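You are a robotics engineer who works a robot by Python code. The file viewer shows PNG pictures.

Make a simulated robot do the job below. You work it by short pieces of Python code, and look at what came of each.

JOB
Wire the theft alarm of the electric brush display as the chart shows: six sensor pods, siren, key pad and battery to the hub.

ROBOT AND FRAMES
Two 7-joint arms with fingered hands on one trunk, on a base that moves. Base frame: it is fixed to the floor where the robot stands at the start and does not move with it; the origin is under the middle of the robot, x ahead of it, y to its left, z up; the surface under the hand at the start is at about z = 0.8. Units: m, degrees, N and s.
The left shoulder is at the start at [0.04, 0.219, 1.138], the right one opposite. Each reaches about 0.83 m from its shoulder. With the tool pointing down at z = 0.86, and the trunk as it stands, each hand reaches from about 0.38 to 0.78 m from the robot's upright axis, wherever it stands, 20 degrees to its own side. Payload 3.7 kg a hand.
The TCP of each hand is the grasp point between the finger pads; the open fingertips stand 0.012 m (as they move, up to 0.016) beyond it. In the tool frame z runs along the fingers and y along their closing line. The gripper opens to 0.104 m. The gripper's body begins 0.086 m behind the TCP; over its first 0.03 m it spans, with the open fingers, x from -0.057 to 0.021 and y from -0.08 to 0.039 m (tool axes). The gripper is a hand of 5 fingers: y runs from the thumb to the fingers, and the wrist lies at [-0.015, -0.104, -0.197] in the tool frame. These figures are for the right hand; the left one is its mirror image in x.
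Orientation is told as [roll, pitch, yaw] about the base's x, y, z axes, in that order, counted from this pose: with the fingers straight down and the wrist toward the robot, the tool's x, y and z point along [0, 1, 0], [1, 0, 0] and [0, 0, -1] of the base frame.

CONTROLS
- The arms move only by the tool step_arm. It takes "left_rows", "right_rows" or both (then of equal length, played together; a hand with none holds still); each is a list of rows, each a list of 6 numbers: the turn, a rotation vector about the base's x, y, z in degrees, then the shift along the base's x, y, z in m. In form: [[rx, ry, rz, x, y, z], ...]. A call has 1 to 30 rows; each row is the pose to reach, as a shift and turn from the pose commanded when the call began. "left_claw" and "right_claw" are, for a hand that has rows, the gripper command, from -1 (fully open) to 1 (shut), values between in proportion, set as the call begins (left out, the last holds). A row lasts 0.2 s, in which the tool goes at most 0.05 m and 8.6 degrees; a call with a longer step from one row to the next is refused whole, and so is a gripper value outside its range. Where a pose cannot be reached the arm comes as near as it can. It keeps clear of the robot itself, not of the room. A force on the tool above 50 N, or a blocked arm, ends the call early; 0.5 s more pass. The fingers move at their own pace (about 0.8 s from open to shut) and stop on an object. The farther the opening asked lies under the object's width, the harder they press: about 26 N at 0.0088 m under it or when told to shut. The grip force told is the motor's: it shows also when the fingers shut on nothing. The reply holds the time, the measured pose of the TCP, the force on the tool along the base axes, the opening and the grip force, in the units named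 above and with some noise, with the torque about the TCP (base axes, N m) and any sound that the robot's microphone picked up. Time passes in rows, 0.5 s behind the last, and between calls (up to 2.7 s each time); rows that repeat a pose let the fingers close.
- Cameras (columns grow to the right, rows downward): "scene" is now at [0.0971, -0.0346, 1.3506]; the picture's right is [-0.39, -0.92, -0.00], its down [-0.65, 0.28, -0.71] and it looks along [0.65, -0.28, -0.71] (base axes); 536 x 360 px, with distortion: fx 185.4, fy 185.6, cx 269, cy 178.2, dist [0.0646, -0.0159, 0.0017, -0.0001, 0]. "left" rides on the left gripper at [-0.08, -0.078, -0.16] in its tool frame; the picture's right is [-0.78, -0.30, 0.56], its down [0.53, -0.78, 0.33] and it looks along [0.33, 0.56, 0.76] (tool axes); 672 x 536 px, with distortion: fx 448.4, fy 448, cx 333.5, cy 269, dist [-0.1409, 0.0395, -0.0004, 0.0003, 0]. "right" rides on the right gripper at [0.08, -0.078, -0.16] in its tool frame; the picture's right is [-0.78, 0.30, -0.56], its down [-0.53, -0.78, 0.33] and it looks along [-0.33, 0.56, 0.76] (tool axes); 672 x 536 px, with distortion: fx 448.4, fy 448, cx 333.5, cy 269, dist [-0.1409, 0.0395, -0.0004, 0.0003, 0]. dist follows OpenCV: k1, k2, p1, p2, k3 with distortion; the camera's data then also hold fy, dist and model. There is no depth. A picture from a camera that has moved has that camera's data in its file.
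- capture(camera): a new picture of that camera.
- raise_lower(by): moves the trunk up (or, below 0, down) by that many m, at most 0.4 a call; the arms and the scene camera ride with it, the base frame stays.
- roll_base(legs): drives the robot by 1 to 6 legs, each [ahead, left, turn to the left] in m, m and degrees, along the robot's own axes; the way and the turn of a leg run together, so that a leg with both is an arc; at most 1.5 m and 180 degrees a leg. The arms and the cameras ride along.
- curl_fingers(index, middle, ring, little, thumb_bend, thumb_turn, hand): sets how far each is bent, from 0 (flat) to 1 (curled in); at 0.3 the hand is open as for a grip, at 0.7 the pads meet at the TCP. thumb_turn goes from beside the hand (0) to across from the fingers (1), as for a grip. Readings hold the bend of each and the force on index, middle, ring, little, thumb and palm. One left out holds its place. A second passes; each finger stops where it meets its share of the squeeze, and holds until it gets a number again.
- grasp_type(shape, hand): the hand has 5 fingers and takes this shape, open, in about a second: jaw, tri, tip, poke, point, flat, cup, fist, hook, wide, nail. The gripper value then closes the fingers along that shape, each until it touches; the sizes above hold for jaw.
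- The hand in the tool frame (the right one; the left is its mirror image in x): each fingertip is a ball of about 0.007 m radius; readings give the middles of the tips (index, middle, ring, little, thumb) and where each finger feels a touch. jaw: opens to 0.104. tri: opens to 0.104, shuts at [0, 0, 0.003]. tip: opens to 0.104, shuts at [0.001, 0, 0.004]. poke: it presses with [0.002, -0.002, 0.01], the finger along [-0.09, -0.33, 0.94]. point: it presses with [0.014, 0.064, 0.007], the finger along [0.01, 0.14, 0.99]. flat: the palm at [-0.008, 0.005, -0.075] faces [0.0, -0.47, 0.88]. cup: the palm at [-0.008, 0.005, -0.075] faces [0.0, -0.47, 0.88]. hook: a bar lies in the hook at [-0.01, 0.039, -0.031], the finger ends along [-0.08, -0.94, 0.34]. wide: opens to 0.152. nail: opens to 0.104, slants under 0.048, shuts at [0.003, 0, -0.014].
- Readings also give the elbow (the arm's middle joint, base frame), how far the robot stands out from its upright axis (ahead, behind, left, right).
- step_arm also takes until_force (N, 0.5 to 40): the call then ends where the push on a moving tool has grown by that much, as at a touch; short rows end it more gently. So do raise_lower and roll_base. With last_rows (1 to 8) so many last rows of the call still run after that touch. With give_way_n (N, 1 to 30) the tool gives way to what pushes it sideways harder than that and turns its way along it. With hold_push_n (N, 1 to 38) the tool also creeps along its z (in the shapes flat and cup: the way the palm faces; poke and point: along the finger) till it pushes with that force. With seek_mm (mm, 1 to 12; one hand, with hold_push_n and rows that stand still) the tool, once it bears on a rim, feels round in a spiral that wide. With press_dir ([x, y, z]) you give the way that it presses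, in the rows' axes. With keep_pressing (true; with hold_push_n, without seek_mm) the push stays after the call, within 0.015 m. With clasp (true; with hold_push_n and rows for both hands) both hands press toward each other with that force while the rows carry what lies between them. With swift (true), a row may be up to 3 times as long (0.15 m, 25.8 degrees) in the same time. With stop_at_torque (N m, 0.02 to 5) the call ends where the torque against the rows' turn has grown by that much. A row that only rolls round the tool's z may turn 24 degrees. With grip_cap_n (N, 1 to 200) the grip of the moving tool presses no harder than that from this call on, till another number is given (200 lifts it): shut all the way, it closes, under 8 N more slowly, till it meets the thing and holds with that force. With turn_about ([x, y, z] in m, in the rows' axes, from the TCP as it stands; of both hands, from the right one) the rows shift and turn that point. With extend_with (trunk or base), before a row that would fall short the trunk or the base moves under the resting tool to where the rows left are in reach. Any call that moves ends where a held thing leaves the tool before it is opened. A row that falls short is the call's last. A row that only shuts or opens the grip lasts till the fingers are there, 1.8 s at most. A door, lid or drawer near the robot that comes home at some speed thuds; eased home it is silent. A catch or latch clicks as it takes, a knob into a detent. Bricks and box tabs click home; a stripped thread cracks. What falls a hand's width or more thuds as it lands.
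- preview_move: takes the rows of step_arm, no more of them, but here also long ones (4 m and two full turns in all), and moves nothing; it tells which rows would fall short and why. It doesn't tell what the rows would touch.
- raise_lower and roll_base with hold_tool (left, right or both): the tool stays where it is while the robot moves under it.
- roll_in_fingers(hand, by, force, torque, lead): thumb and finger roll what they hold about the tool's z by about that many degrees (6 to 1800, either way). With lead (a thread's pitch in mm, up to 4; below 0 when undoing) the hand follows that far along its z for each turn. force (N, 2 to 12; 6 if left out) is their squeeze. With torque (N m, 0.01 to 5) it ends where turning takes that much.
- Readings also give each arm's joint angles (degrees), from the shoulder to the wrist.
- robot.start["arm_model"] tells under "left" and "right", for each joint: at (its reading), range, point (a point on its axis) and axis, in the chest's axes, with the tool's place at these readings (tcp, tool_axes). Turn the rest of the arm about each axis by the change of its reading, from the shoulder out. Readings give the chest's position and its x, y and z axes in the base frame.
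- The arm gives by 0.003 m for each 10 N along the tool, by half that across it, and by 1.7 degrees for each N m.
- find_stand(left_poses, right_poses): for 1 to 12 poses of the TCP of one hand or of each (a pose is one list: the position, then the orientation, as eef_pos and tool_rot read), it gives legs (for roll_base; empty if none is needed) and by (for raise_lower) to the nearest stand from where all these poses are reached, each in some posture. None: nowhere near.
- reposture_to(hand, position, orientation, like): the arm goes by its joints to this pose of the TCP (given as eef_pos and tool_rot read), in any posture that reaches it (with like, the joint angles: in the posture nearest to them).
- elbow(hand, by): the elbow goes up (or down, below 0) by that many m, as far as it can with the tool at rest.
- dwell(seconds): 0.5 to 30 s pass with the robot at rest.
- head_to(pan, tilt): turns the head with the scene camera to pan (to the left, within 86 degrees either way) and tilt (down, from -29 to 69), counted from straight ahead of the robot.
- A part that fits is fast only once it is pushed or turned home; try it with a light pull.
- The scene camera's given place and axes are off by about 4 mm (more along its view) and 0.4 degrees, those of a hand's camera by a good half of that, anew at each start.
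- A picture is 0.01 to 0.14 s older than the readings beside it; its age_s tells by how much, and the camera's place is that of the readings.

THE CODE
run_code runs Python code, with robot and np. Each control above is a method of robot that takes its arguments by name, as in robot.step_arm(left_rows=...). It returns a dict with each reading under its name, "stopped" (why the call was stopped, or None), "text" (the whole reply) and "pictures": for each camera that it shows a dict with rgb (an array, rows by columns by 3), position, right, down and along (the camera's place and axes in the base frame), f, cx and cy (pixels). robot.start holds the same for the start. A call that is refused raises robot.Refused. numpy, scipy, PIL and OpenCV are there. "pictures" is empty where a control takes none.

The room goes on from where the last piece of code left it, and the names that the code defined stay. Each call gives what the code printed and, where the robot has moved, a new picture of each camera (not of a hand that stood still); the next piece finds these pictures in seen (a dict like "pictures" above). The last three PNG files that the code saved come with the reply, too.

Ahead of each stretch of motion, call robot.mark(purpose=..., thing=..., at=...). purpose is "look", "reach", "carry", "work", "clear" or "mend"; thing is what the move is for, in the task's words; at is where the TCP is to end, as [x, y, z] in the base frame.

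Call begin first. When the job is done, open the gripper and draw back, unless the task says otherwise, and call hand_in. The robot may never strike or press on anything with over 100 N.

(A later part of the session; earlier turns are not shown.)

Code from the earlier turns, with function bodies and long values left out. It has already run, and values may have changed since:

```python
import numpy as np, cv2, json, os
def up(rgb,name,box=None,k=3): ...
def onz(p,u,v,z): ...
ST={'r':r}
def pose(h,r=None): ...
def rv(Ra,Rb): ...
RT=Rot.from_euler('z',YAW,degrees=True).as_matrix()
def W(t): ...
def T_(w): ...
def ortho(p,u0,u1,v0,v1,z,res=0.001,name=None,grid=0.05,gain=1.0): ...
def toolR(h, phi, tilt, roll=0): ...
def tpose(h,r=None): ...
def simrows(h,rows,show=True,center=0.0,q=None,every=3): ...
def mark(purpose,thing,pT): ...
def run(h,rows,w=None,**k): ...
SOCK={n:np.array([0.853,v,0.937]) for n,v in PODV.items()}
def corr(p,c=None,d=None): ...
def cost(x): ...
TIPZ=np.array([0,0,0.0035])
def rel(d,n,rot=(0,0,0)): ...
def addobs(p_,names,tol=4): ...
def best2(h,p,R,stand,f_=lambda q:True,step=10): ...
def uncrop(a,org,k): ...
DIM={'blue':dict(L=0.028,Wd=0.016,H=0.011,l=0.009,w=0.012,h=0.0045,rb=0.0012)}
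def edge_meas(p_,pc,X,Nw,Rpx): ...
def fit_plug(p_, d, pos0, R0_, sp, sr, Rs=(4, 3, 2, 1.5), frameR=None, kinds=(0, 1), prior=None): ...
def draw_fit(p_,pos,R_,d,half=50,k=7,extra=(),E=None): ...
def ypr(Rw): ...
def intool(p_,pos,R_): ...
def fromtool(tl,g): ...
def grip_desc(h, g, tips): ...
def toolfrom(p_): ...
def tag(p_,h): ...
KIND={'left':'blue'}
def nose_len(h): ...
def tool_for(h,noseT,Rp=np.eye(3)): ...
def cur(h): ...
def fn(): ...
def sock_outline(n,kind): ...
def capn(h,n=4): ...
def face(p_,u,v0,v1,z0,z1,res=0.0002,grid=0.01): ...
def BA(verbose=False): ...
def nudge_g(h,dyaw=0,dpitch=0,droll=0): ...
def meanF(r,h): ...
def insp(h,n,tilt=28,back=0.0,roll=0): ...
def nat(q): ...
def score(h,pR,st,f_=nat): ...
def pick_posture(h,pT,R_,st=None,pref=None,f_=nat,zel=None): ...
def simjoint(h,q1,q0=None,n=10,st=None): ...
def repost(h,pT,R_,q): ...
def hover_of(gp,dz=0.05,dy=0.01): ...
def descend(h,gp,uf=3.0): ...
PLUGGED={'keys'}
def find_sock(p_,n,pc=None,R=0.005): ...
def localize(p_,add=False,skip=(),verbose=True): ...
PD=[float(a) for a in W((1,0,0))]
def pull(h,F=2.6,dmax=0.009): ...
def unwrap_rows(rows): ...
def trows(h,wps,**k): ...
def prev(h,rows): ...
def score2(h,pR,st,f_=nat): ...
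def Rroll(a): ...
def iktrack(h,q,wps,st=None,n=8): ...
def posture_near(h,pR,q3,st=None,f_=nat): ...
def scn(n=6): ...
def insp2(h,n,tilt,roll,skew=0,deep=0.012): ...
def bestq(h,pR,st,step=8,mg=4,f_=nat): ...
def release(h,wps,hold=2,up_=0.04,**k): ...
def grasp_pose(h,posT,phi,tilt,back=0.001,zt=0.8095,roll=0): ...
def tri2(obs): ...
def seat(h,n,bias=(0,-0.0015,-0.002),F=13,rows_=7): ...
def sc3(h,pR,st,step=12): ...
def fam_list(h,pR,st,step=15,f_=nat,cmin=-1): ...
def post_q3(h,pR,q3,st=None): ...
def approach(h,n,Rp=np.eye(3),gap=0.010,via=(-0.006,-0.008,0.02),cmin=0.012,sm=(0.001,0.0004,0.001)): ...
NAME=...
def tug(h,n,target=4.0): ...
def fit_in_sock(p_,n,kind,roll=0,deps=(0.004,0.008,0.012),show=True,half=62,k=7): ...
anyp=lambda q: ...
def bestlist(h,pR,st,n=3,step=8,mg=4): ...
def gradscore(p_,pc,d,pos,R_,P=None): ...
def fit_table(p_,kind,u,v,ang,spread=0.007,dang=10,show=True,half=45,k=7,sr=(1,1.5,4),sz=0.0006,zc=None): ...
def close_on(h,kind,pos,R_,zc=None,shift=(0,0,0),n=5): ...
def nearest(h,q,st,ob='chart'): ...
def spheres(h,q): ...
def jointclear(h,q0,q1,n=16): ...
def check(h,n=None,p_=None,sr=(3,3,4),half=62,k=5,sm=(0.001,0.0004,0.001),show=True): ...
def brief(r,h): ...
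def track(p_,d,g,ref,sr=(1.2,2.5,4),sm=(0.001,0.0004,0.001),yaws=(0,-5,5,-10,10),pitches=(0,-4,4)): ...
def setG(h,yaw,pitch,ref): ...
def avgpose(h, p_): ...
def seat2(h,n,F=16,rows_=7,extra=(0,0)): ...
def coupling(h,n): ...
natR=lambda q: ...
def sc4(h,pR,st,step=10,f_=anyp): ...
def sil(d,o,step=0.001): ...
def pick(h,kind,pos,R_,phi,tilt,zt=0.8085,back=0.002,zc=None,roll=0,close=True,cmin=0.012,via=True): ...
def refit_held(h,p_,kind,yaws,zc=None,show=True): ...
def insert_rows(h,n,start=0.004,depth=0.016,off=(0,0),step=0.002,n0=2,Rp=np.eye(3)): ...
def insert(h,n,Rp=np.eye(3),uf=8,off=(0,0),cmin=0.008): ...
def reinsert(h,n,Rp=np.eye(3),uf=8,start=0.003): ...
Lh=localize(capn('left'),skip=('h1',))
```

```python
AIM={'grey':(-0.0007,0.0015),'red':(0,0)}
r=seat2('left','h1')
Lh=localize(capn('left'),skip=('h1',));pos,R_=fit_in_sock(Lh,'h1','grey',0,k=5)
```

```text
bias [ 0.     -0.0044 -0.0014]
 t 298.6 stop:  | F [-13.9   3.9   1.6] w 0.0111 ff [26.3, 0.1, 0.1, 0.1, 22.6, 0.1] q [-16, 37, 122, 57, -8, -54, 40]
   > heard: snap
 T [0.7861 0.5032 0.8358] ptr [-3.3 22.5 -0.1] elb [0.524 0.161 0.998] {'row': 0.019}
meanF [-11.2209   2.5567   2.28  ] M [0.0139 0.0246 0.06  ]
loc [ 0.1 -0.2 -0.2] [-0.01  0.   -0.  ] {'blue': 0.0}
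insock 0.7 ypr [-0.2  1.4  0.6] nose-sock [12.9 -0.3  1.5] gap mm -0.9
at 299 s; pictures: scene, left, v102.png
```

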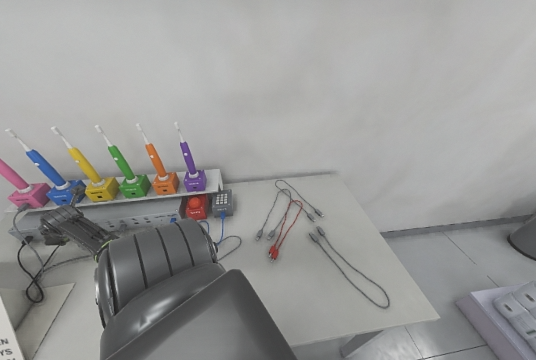

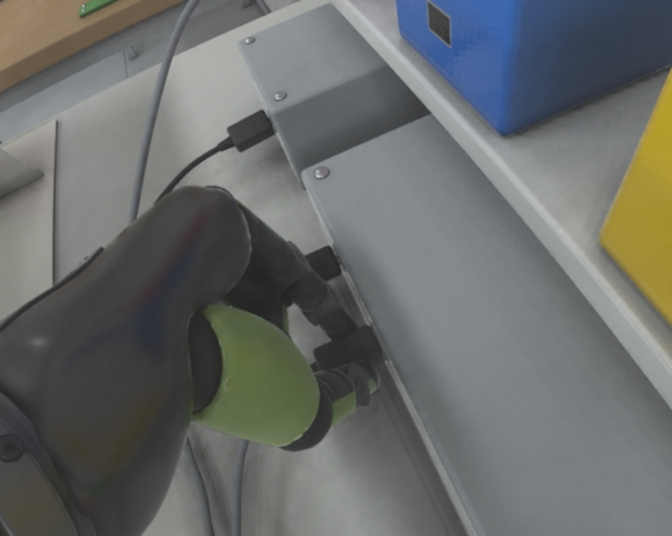

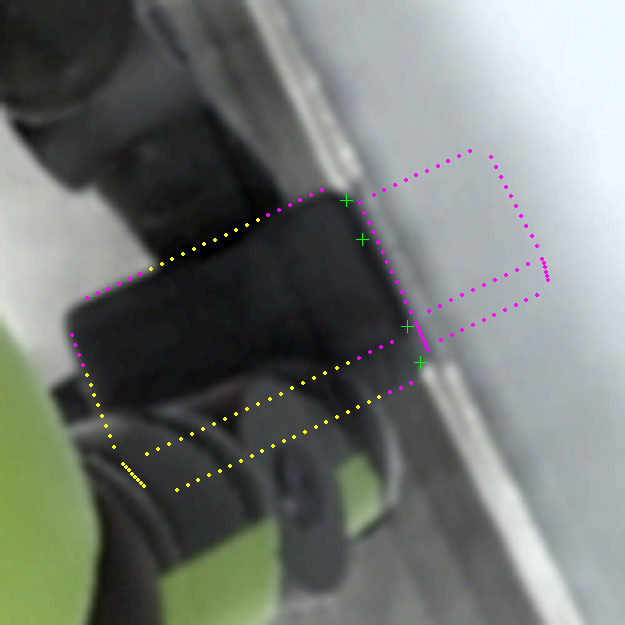

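```python
r=tug('left','h1',target=7.5)
Lh=localize(capn('left'),skip=('h1',));pos,R_=fit_in_sock(Lh,'h1','grey',0,show=False)
S=scn();ortho(corr(S),0.40,0.90,-0.25,0.62,0.805,0.0008,fn())
```

```text
t 300.1 stop:  | F [ 6.1 -4.2 -1.3] w 0.0114 ff [20.7, 0.0, 0.1, 0.0, 24.7, 0.0] q [-17, 36, 123, 58, -6, -55, 38]
 T [0.7835 0.5041 0.8362] ptr [-3.9 23.  -0.4] elb [0.522 0.161 0.995] {'row': 0.02}
tug [-0.015   0.0056  0.0033] F [ 5.1177 -3.4924 -1.26  ] [ 6.0597 -4.2261 -1.3   ] du -0.0026
loc [ 0.7 -0.9 -0.4] [-0.02  0.   -0.02] {'blue': 0.1}
insock 0.68 ypr [ 2.5 -4.4 -0. ] nose-sock [12.1  0.6 -1. ] gap mm -0.1
at 300 s; pictures: scene, right, v103.png
```

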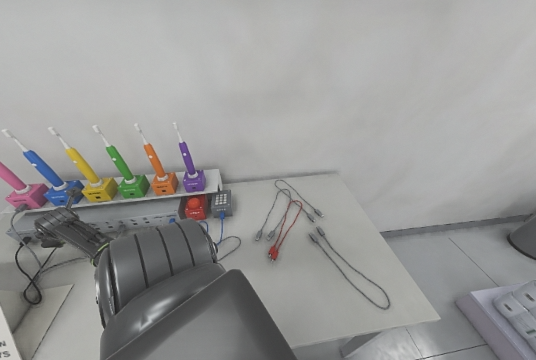

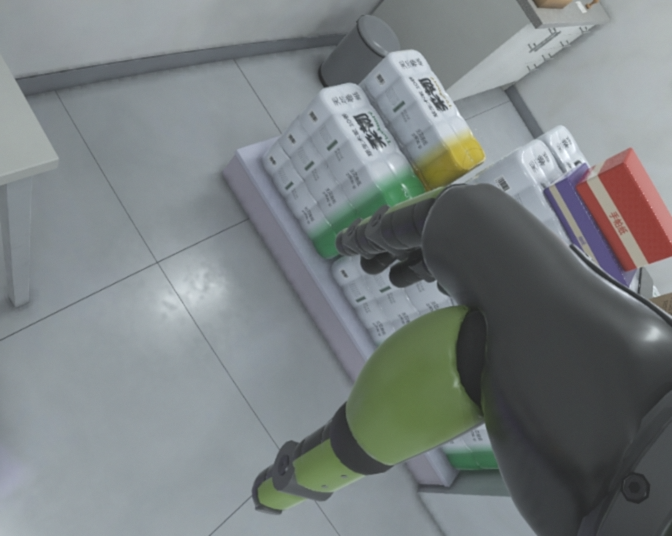

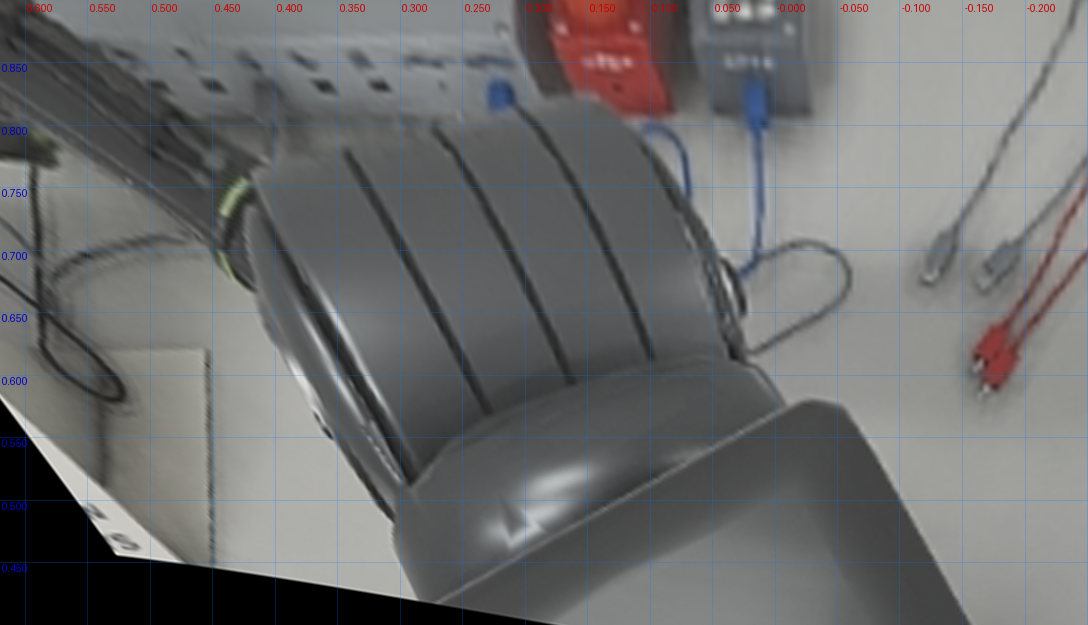

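```python
PLUGGED.add('h1')
gp=grasp_pose('left',(0.7056,0.1494),58,33);hv=hover_of(gp,dz=0.06,dy=0.018)
rows=release('left',[(np.array([0.735,0.40,0.91]),toolR('left',8,28)),(np.array([0.71,0.22,0.905]),toolR('left',42,32)),hv],vmax=0.042,wmax=8,blend=0.035)
print(prev('left',rows))
mark('reach','other plug of the HUB 1 lead',hv[0])
r=run('left',rows,w=0.024)
Lh=localize(capn('left'))
ortho(corr(Lh),0.60,0.81,0.02,0.30,0.806,0.0003,fn(),grid=0.01)
```

```text
sim [ 41.  -7.  87. 106. -89. -87. 124.] (0.022, 'row') 15
every row is in reach
 t 304.7 stop:  | F [-0.2  0.7 -0.1] w 0.0256 ff [0.0, 0.0, 0.0, 0.1, 0.1, 0.1] q [34, -6, 81, 106, -84, -95, 123]
 T [0.6974 0.1097 0.8667] ptr [58.3 32.6  0.3] elb [ 0.464 -0.172  0.972] {}
loc [-0.2 -0.4 -0.1] [-0.    0.01 -0.05] {'hs': 0.2, 'siren': 0.2}
at 305 s; pictures: scene, left, v104.png
```

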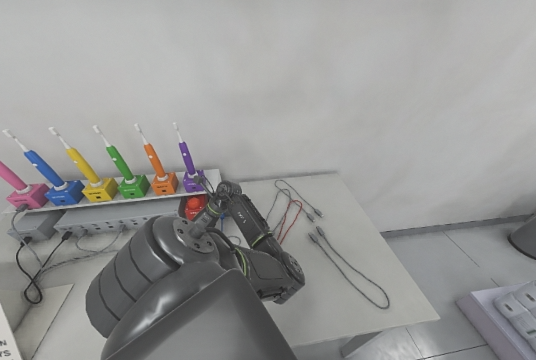

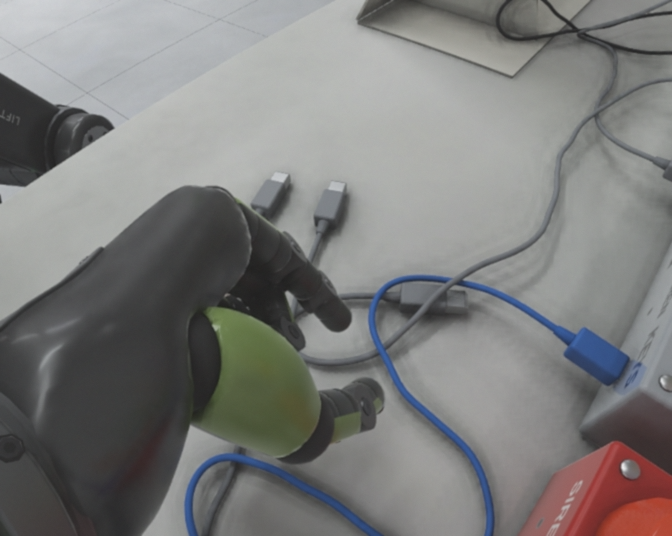

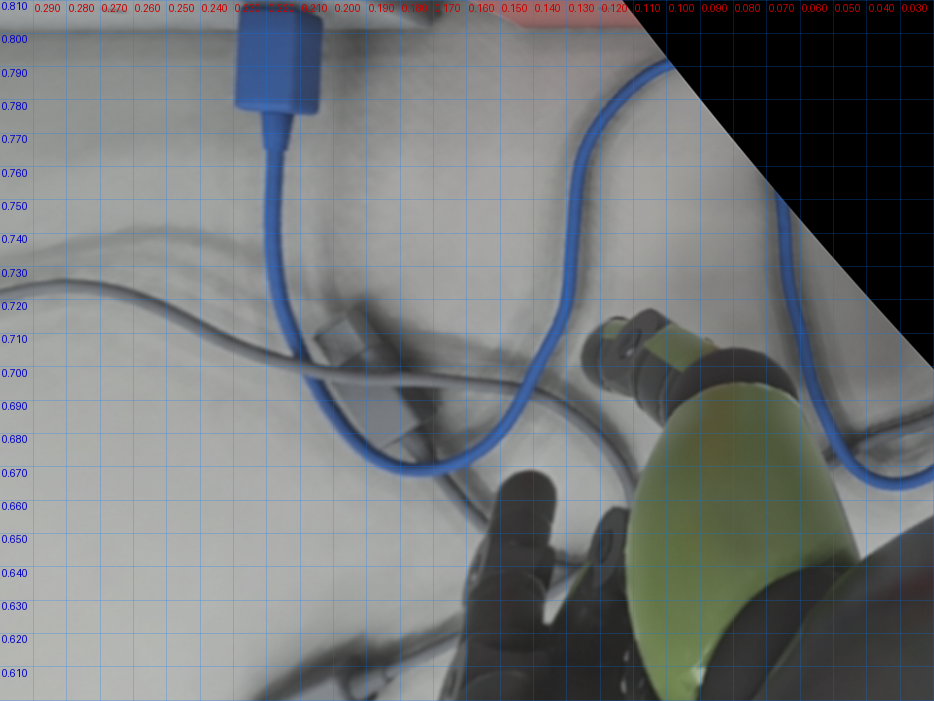

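```python
P305=Lh
gp=grasp_pose('left',(0.657,0.153),42,22);hv=hover_of(gp,dz=0.045,dy=0.016)
rows=trows('left',[hv],vmax=0.03);q,w=simrows('left',rows,show=False);print(q.round(),w)
mark('mend','cord behind the buried grey plug',hv[0])
r=run('left',rows)
Lh=localize(capn('left'))
ortho(corr(Lh),0.56,0.76,0.06,0.30,0.804,0.00025,fn(),grid=0.01)
```

```text
[ 29. -12.  85. 121. -71. -91.  97.] (0.08, 'table')
 t 307.0 stop:  | F [0.7 0.2 0.8] w 0.0256 ff [0.0, 0.0, 0.0, 0.1, 0.1, 0.0] q [14, -10, 74, 121, -62, -104, 104]
 T [0.652  0.1319 0.8517] ptr [42.2 22.4  0. ] elb [ 0.397 -0.097  0.927] {}
no sockets seen
at 307 s; pictures: scene, left, v105.png
```

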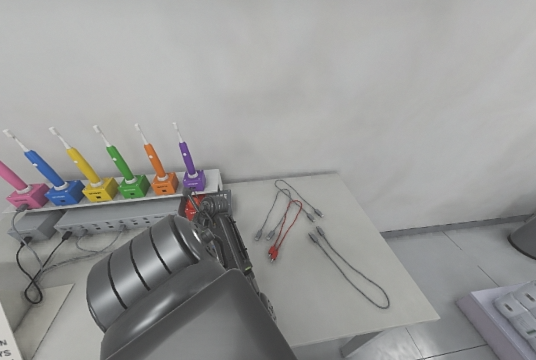

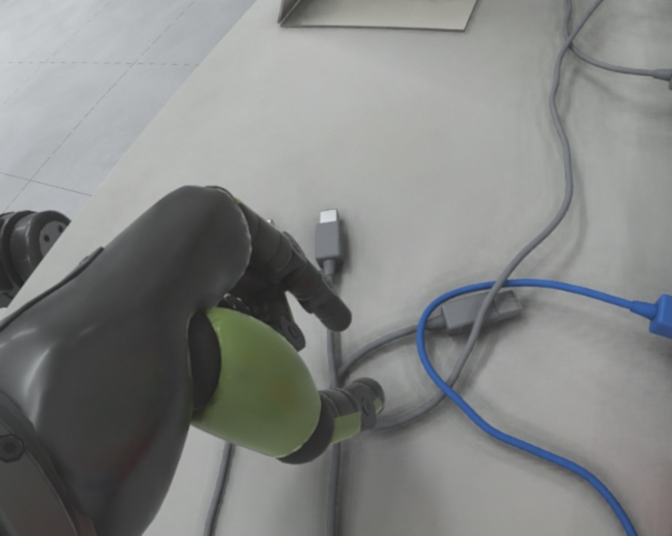

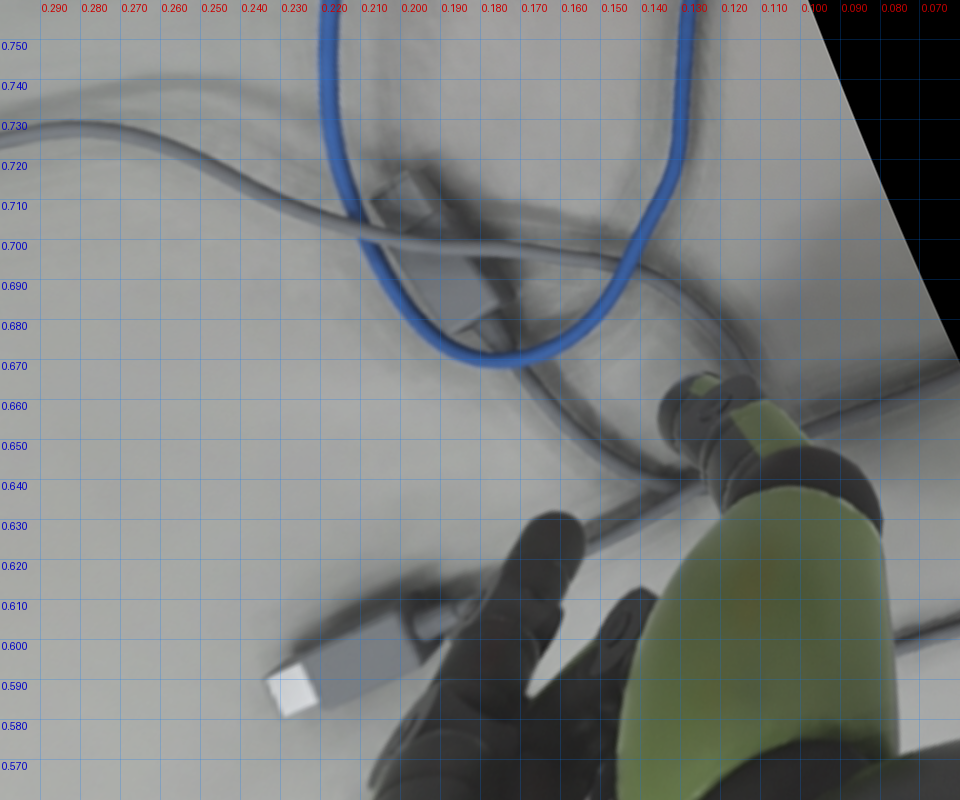

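```python
gp=grasp_pose('left',(0.6545,0.1575),43,22,back=0,zt=0.8074)
rows=trows('left',[(gp[0]+[0,0,0.018],gp[1]),gp],vmax=0.009,blend=0.008);q,w=simrows('left',rows,show=False);print(q.round(),w)
r=run('left',rows,until_force=2.5)
Lh=capn('left');up(Lh['rgb'],fn(),box=(260,240,560,460),k=3)
print(T_(Lh['tool'][0]+Lh['tips'][[0,4]]@Lh['tool'][1].T))
```

```text
[ 12. -10.  78. 114. -57. -99. 109.] (0.034, 'table')
 t 310.1 stop: stopped in row 8 (left hand): the force on the tool changed by as much | F [-0.4  1.3 -0.1] w 0.0256 ff [0.0, 0.1, 0.0, 0.0, 0.6, 0.0] q [2, -6, 69, 114, -48, -108, 115]
 T [0.6554 0.1567 0.8121] ptr [42.7 21.6 -0.2] elb [ 0.382 -0.029  0.91 ] {'table': 0.038}
Traceback (most recent call last):
  File "code178", line 5, in <module>
    print(T_(Lh['tool'][0]+Lh['tips'][[0,4]]@Lh['tool'][1].T))
          ~~^^^^^^^^^^^^^^^^^^^^^^^^^^^^^^^^^^^^^^^^^^^^^^^^^
  File "code7", line 5, in T_
    def T_(w): return RT.T@np.array(w,float)
                      ~~~~^~~~~~~~~~~~~~~~~~
ValueError: matmul: Input operand 1 has a mismatch in its core dimension 0, with gufunc signature (n?,k),(k,m?)->(n?,m?) (size 2 is different from 3)
at 310 s; pictures: scene, left, v106.png
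```

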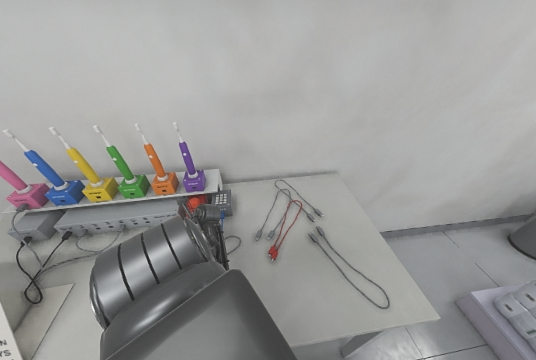

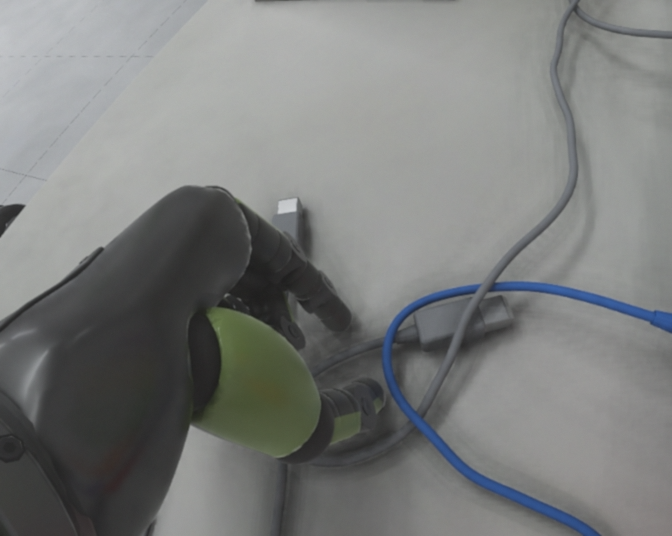

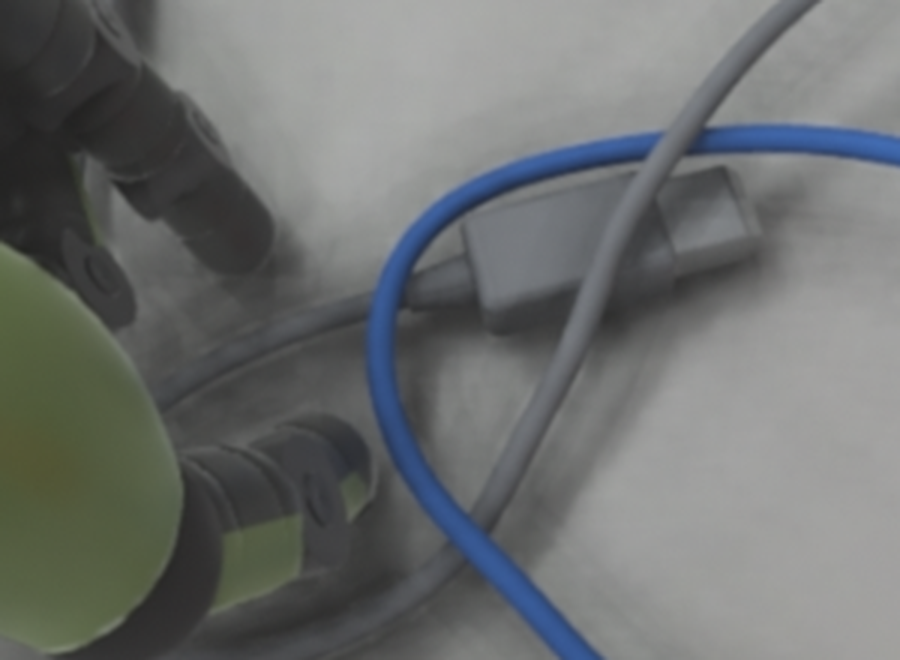

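```python
r=run('left',rel((0,0,-0.0005),1)*5,w=0.0)
print(r['left_fingertips'][0],r['left_fingertips'][4],[l for l in r['text'].split('\n') if 'touch' in l])
Lh=capn('left');up(Lh['rgb'],fn(),box=(260,240,560,460),k=3)
```

```text
t 312.6 stop:  | F [ 0.3 -0.3  0.4] w 0.0 ff [0.0, 0.0, 0.0, 0.1, 0.1, 0.0] q [0, -5, 68, 114, -47, -110, 116]
 T [0.6547 0.1569 0.8118] ptr [42.8 21.7 -0.1] elb [ 0.382 -0.022  0.911] {'table': 0.037}
[-0.0038, -0.0103, -0.0016] [0.0067, 0.006, 0.0008] []
at 313 s; pictures: scene, left, v107.png
```

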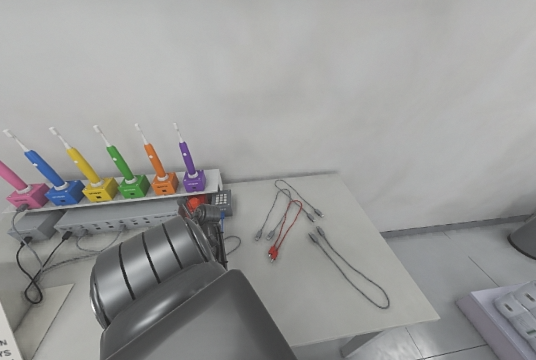

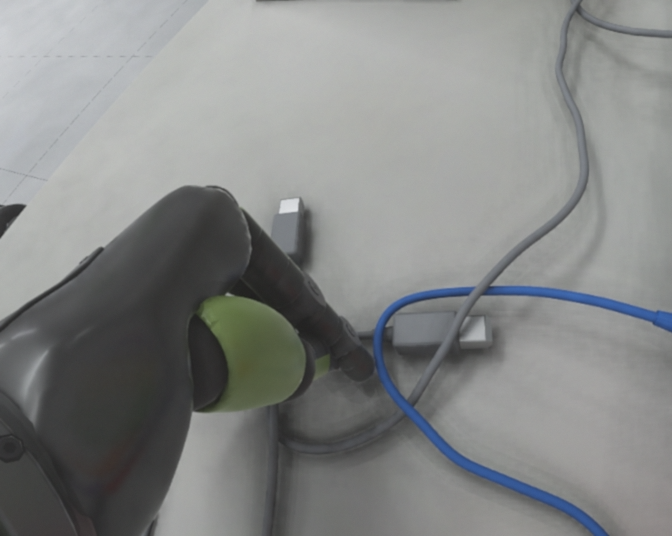

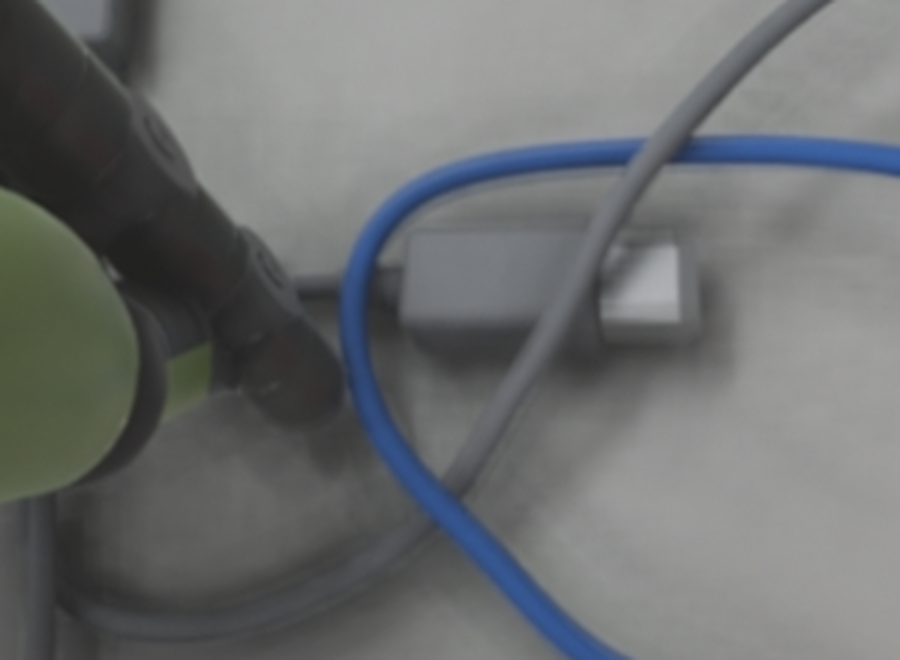

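```python
P313=Lh
r=run('left',rel((0.004,0.002,0.018),3))
r=run('left',rel((0.016,0.004,0.006),4),w=0.021)
print(r['left_fingertips'][0],r['left_fingertips'][4])
Lh=localize(capn('left'))
ortho(corr(Lh),0.64,0.74,0.12,0.24,0.812,0.000125,fn(),grid=0.01)
pos,R_=fit_table(Lh,'grey',0.687,0.173,28,spread=0.008,dang=10,k=5)
```

```text
t 316.0 stop:  | F [ 0.5  0.8 -0.7] w 0.0 ff [0.1, 0.0, 0.0, 0.0, 0.0, 0.0] q [-2, -2, 66, 116, -44, -115, 116]
 T [0.6594 0.1594 0.8302] ptr [42.6 21.5 -0.2] elb [0.388 0.001 0.916] {}
 t 317.4 stop:  | F [-0.3 -0.3 -0.1] w 0.0213 ff [0.1, 0.0, 0.1, 0.1, 0.0, 0.0] q [2, -1, 69, 114, -48, -112, 112]
 T [0.6744 0.1631 0.8351] ptr [42.8 21.7 -0.2] elb [ 0.411 -0.017  0.917] {}
[-0.0004, 0.0174, 0.0037] [-0.0001, -0.0179, 0.0033]
no sockets seen
plug [0.682  0.1811 0.8052] [39.9 -3.6  0.4] 3.2 0.33
at 317 s; pictures: scene, left, v108.png, v109.png
```

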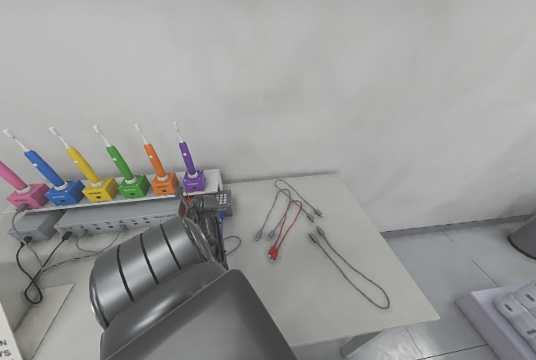

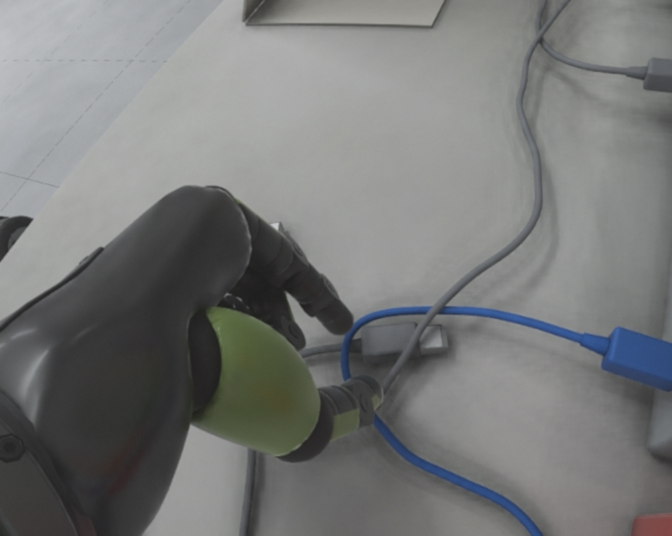

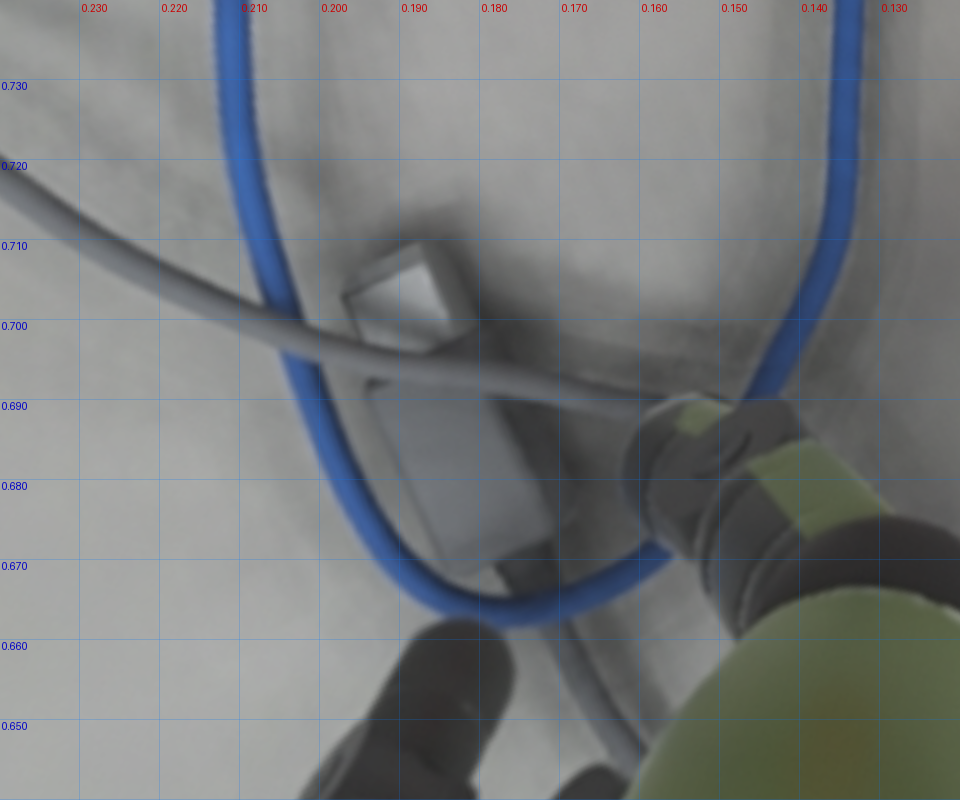

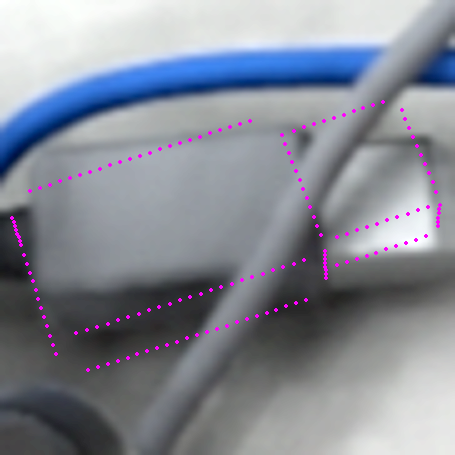

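```python
Rg=toolR('left',18,33);it=np.array([-0.0004,0.0174,0.0037])
tgt=np.array([0.6825,0.1835,0.8170])
rows=trows('left',[(tgt+[0,0,0.012]-Rg@it,Rg),(tgt-Rg@it,Rg)],vmax=0.007,wmax=6,blend=0.004);q,w=simrows('left',rows,show=False);print(q.round(),w,len(rows))
mark('mend','slide the grey plug clear of the blue cable',tgt-Rg@it)
r=run('left',rows,until_force=2.0)
Lh=capn('left');up(Lh['rgb'],fn(),box=(240,250,500,450),k=3.5)
print(T_(Lh['tool'][0]+Lh['tool'][1]@Lh['tips'][0]),T_(pose('left')[0]+pose('left')[1]@Lh['tips'][0]))
```

```text
[-11. -13.  63. 121. -40. -86. 113.] (0.041, 'table') 9
 t 319.8 stop: stopped in row 9 (left hand): the force on the tool changed by as much | F [-0.3 -0.2  1.6] w 0.0213 ff [0.9, 0.0, 0.0, 0.0, 0.0, 0.0] q [-26, -3, 50, 122, -30, -97, 127]
 T [0.6867 0.1655 0.8254] ptr [18.  33.1  0.3] elb [0.325 0.104 0.937] {'table': 0.046}
[0.6831 0.1839 0.8224] [0.6836 0.1828 0.8226]
at 320 s; pictures: scene, left, v110.png
```

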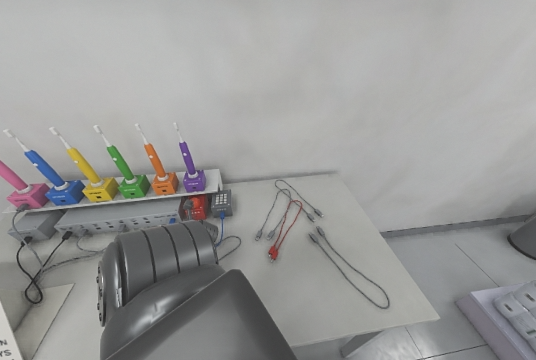

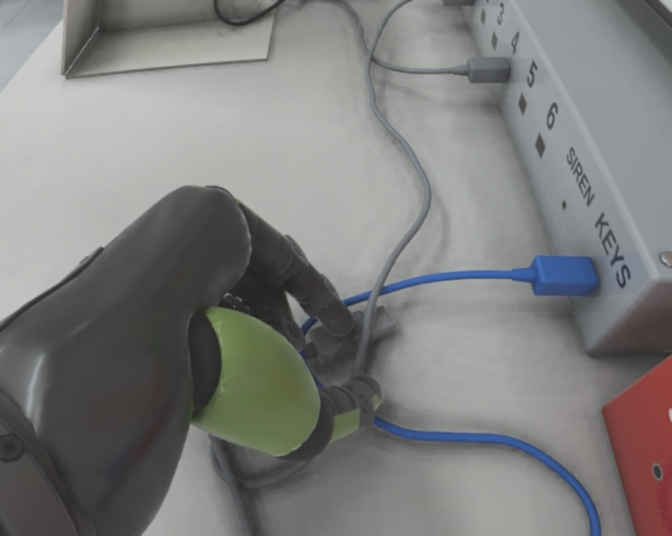

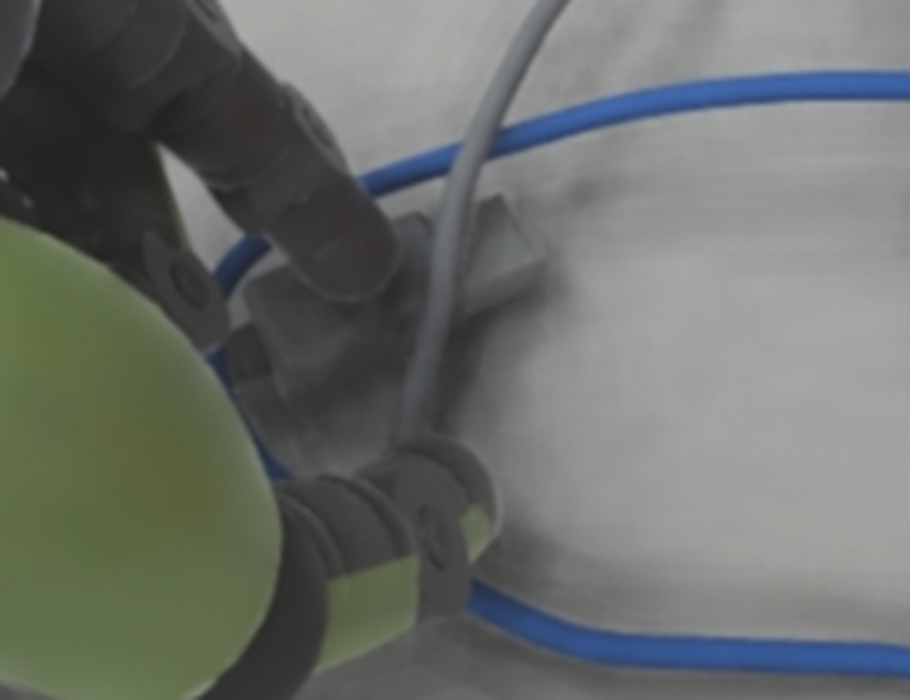

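```python
rows=[[0,0,0,*map(float,W((0,0,-0.0012)))]]+[[0,0,0,*map(float,W((0.0,-0.0105*i/4,-0.0012)))] for i in range(1,5)]
r=run('left',rows)
Lh=capn('left');up(Lh['rgb'],fn(),box=(240,250,500,450),k=3.5)
ortho(corr(Lh),0.64,0.74,0.12,0.24,0.812,0.00015,fn(),grid=0.01)
print(T_(Lh['tool'][0]+Lh['tool'][1]@Lh['tips'][0]),T_(pose('left')[0]+pose('left')[1]@Lh['tips'][0]))
```

```text
t 321.3 stop:  | F [ 1.1 -0.2  1.8] w 0.0231 ff [2.1, 0.0, 0.0, 0.1, 0.1, 0.0] q [-27, -1, 47, 122, -30, -100, 131]
 T [0.6859 0.1551 0.8252] ptr [18.  33.3  0.4] elb [0.329 0.113 0.941] {'table': 0.044}
[0.6832 0.1722 0.821 ] [0.6827 0.1724 0.8224]
at 322 s; pictures: scene, left, v111.png, v112.png
```

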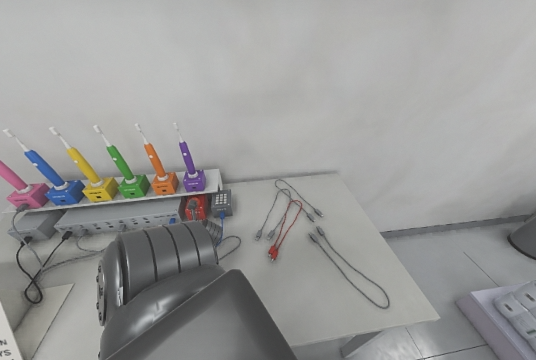

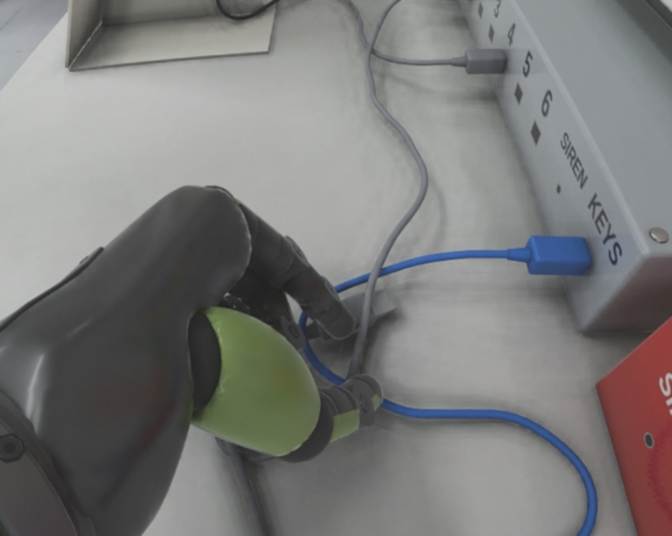

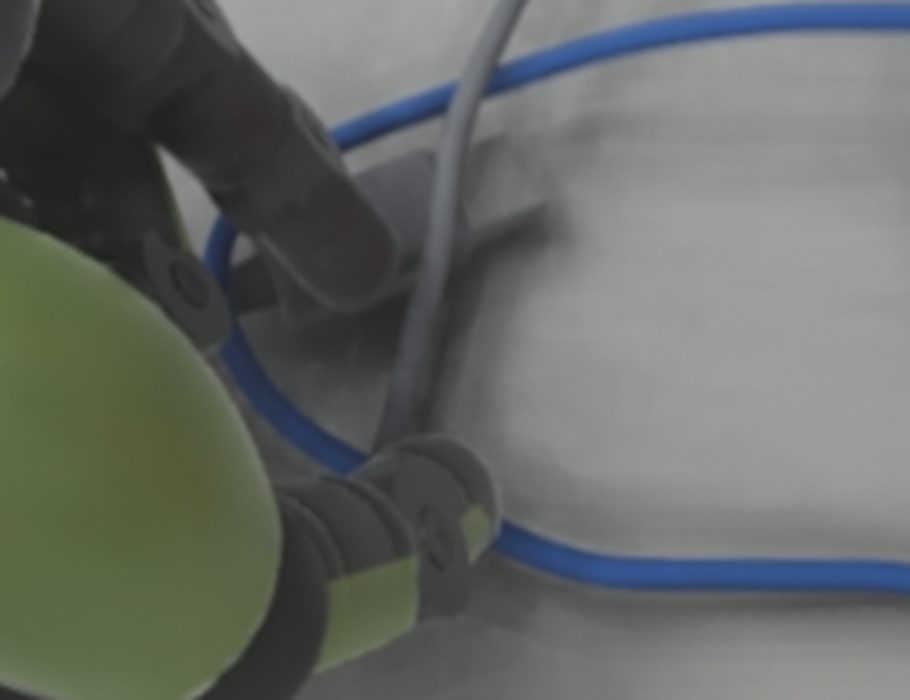

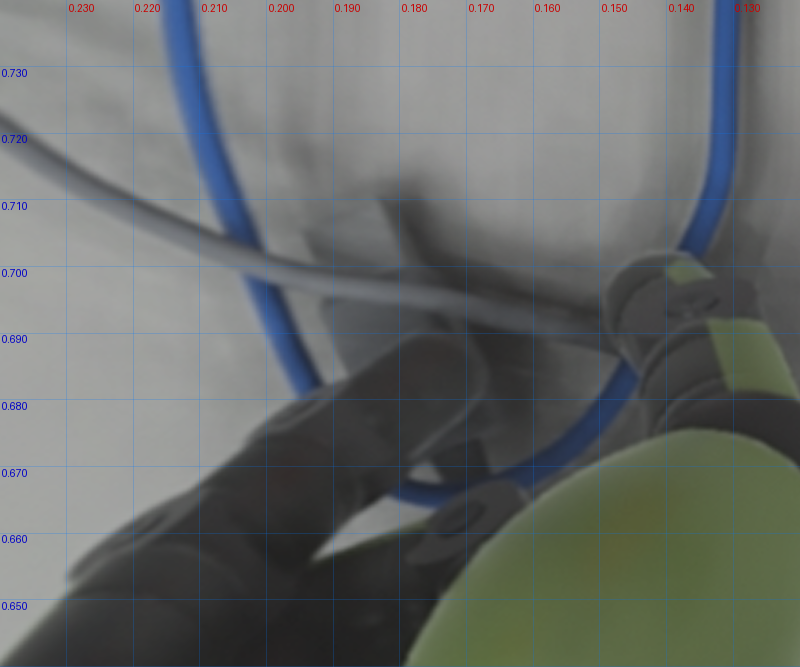

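```python
Rg=toolR('left',18,33);tc=lambda u,v,z:(np.array([u,v,z])-Rg@TIPZ,Rg)
p0,R0_=tpose('left')
rows=trows('left',[(p0+[0,0.001,0.014],Rg),tc(0.727,0.178,0.836),tc(0.7294,0.178,0.8105)],vmax=0.012,blend=0.008);q,w=simrows('left',rows,show=False);print(q.round(),w,len(rows))
mark('mend','reach the grey plug from the front, between the cords',tc(0.688,0.180,0.8095)[0])
r=run('left',rows,w=0.021,until_force=3.0)
Lh=localize(capn('left'));up(Lh['rgb'],fn(),box=(240,250,500,450),k=3.5)
print(T_(Lh['tool'][0]+Lh['tool'][1]@Lh['tips'][0]),T_(pose('left')[0]+pose('left')[1]@Lh['tips'][0]))
```

```text
[-25.   5.  51. 114. -26. -97. 129.] (0.036, 'table') 9
 t 325.4 stop:  | F [-0.3  0.3  1.5] w 0.0225 ff [0.0, 0.0, 0.1, 0.0, 0.9, 0.0] q [-24, 5, 51, 113, -26, -96, 129]
 T [0.728  0.1775 0.813 ] ptr [18.  32.9 -0.2] elb [0.367 0.118 0.937] {'table': 0.033}
loc [-0.3 -0.8  0.4] [ 0.03 -0.   -0.01] {'h3': 0.1, 'h5': 0.3, 'h6': 0.1, 'hs': 0.1, 'siren': 0.1}
[0.7255 0.1951 0.8095] [0.7248 0.1948 0.81  ]
at 325 s; pictures: scene, left, v113.png
```

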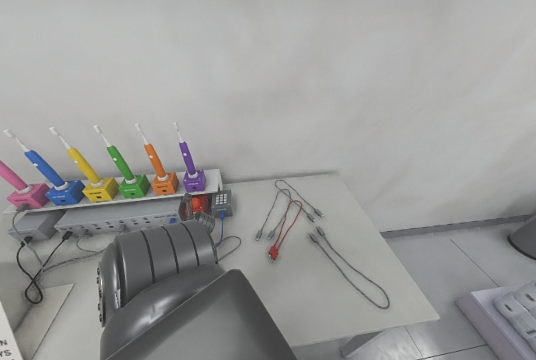

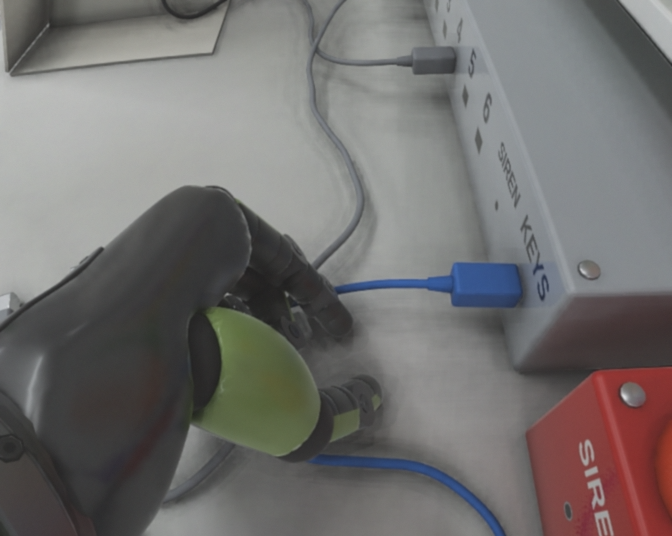

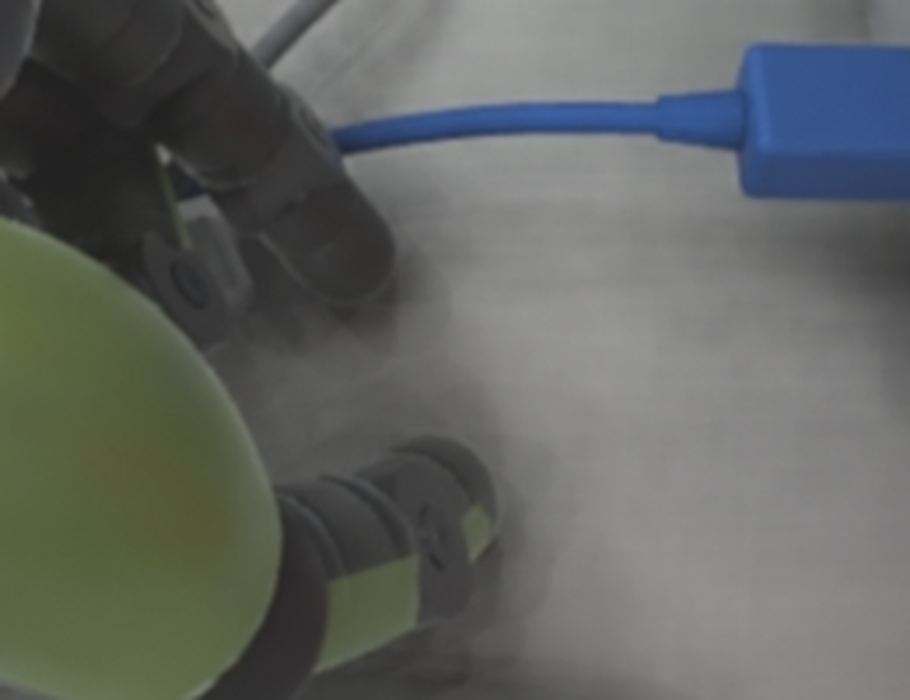

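```python
pc=corr(Lh);c1=T_(onz(pc,240+207/3.5,250+210/3.5,0.81));c2=T_(onz(pc,240+250/3.5,250+290/3.5,0.81));print(c1,c2)
rows=trows('left',[tc(0.722,0.1865,0.8113),tc(0.706,0.1865,0.8113),tc(0.6885,0.180,0.8110)],vmax=0.007,blend=0.004);q,w=simrows('left',rows,show=False);print(q.round(),w,len(rows))
if 0.187<c1[1]<0.198:
    r=run('left',rows)
    Lh=localize(capn('left'));up(Lh['rgb'],fn(),box=(240,250,500,450),k=3.5)
    print(T_(Lh['tool'][0]+Lh['tool'][1]@Lh['tips'][0]),T_(pose('left')[0]+pose('left')[1]@Lh['tips'][0]))
```

```text
[0.7078 0.1997 0.81  ] [0.714  0.1881 0.81  ]
[-29.  -2.  50. 120. -28. -95. 130.] (0.035, 'table') 9
at 325 s; pictures: none, as the robot has not moved
```

```python
Rg=toolR('left',26,33)
rows=trows('left',[tc(0.727,0.192,0.8113),tc(0.7127,0.194,0.8113),tc(0.690,0.183,0.8110)],vmax=0.007,wmax=4,blend=0.004);q,w=simrows('left',rows,show=False);print(q.round(),w,len(rows))
r=run('left',rows)
Lh=localize(capn('left'));up(Lh['rgb'],fn(),box=(240,250,500,450),k=3.5)
print(T_(Lh['tool'][0]+Lh['tool'][1]@Lh['tips'][0]),T_(pose('left')[0]+pose('left')[1]@Lh['tips'][0]))
```

```text
[ -24.    0.   51.  117.  -30. -101.  133.] (0.035, 'table') 10
 t 327.8 stop:  | F [ 0.1 -0.3  0.3] w 0.022 ff [0.9, 0.0, 0.1, 0.0, 0.0, 0.1] q [-24, 0, 51, 117, -30, -101, 133]
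 T [0.6883 0.1805 0.8142] ptr [25.7 33.1  0.3] elb [0.341 0.105 0.933] {'table': 0.035}
loc [ 0.  -0.9 -0.2] [ 0.02  0.   -0.04] {'h2': 0.2, 'h3': 0.1, 'h5': 0.0, 'h6': 0.0, 'hs': 0.2}
[0.6821 0.1993 0.8106] [0.6815 0.1988 0.811 ]
at 328 s; pictures: scene, left, v114.png
```

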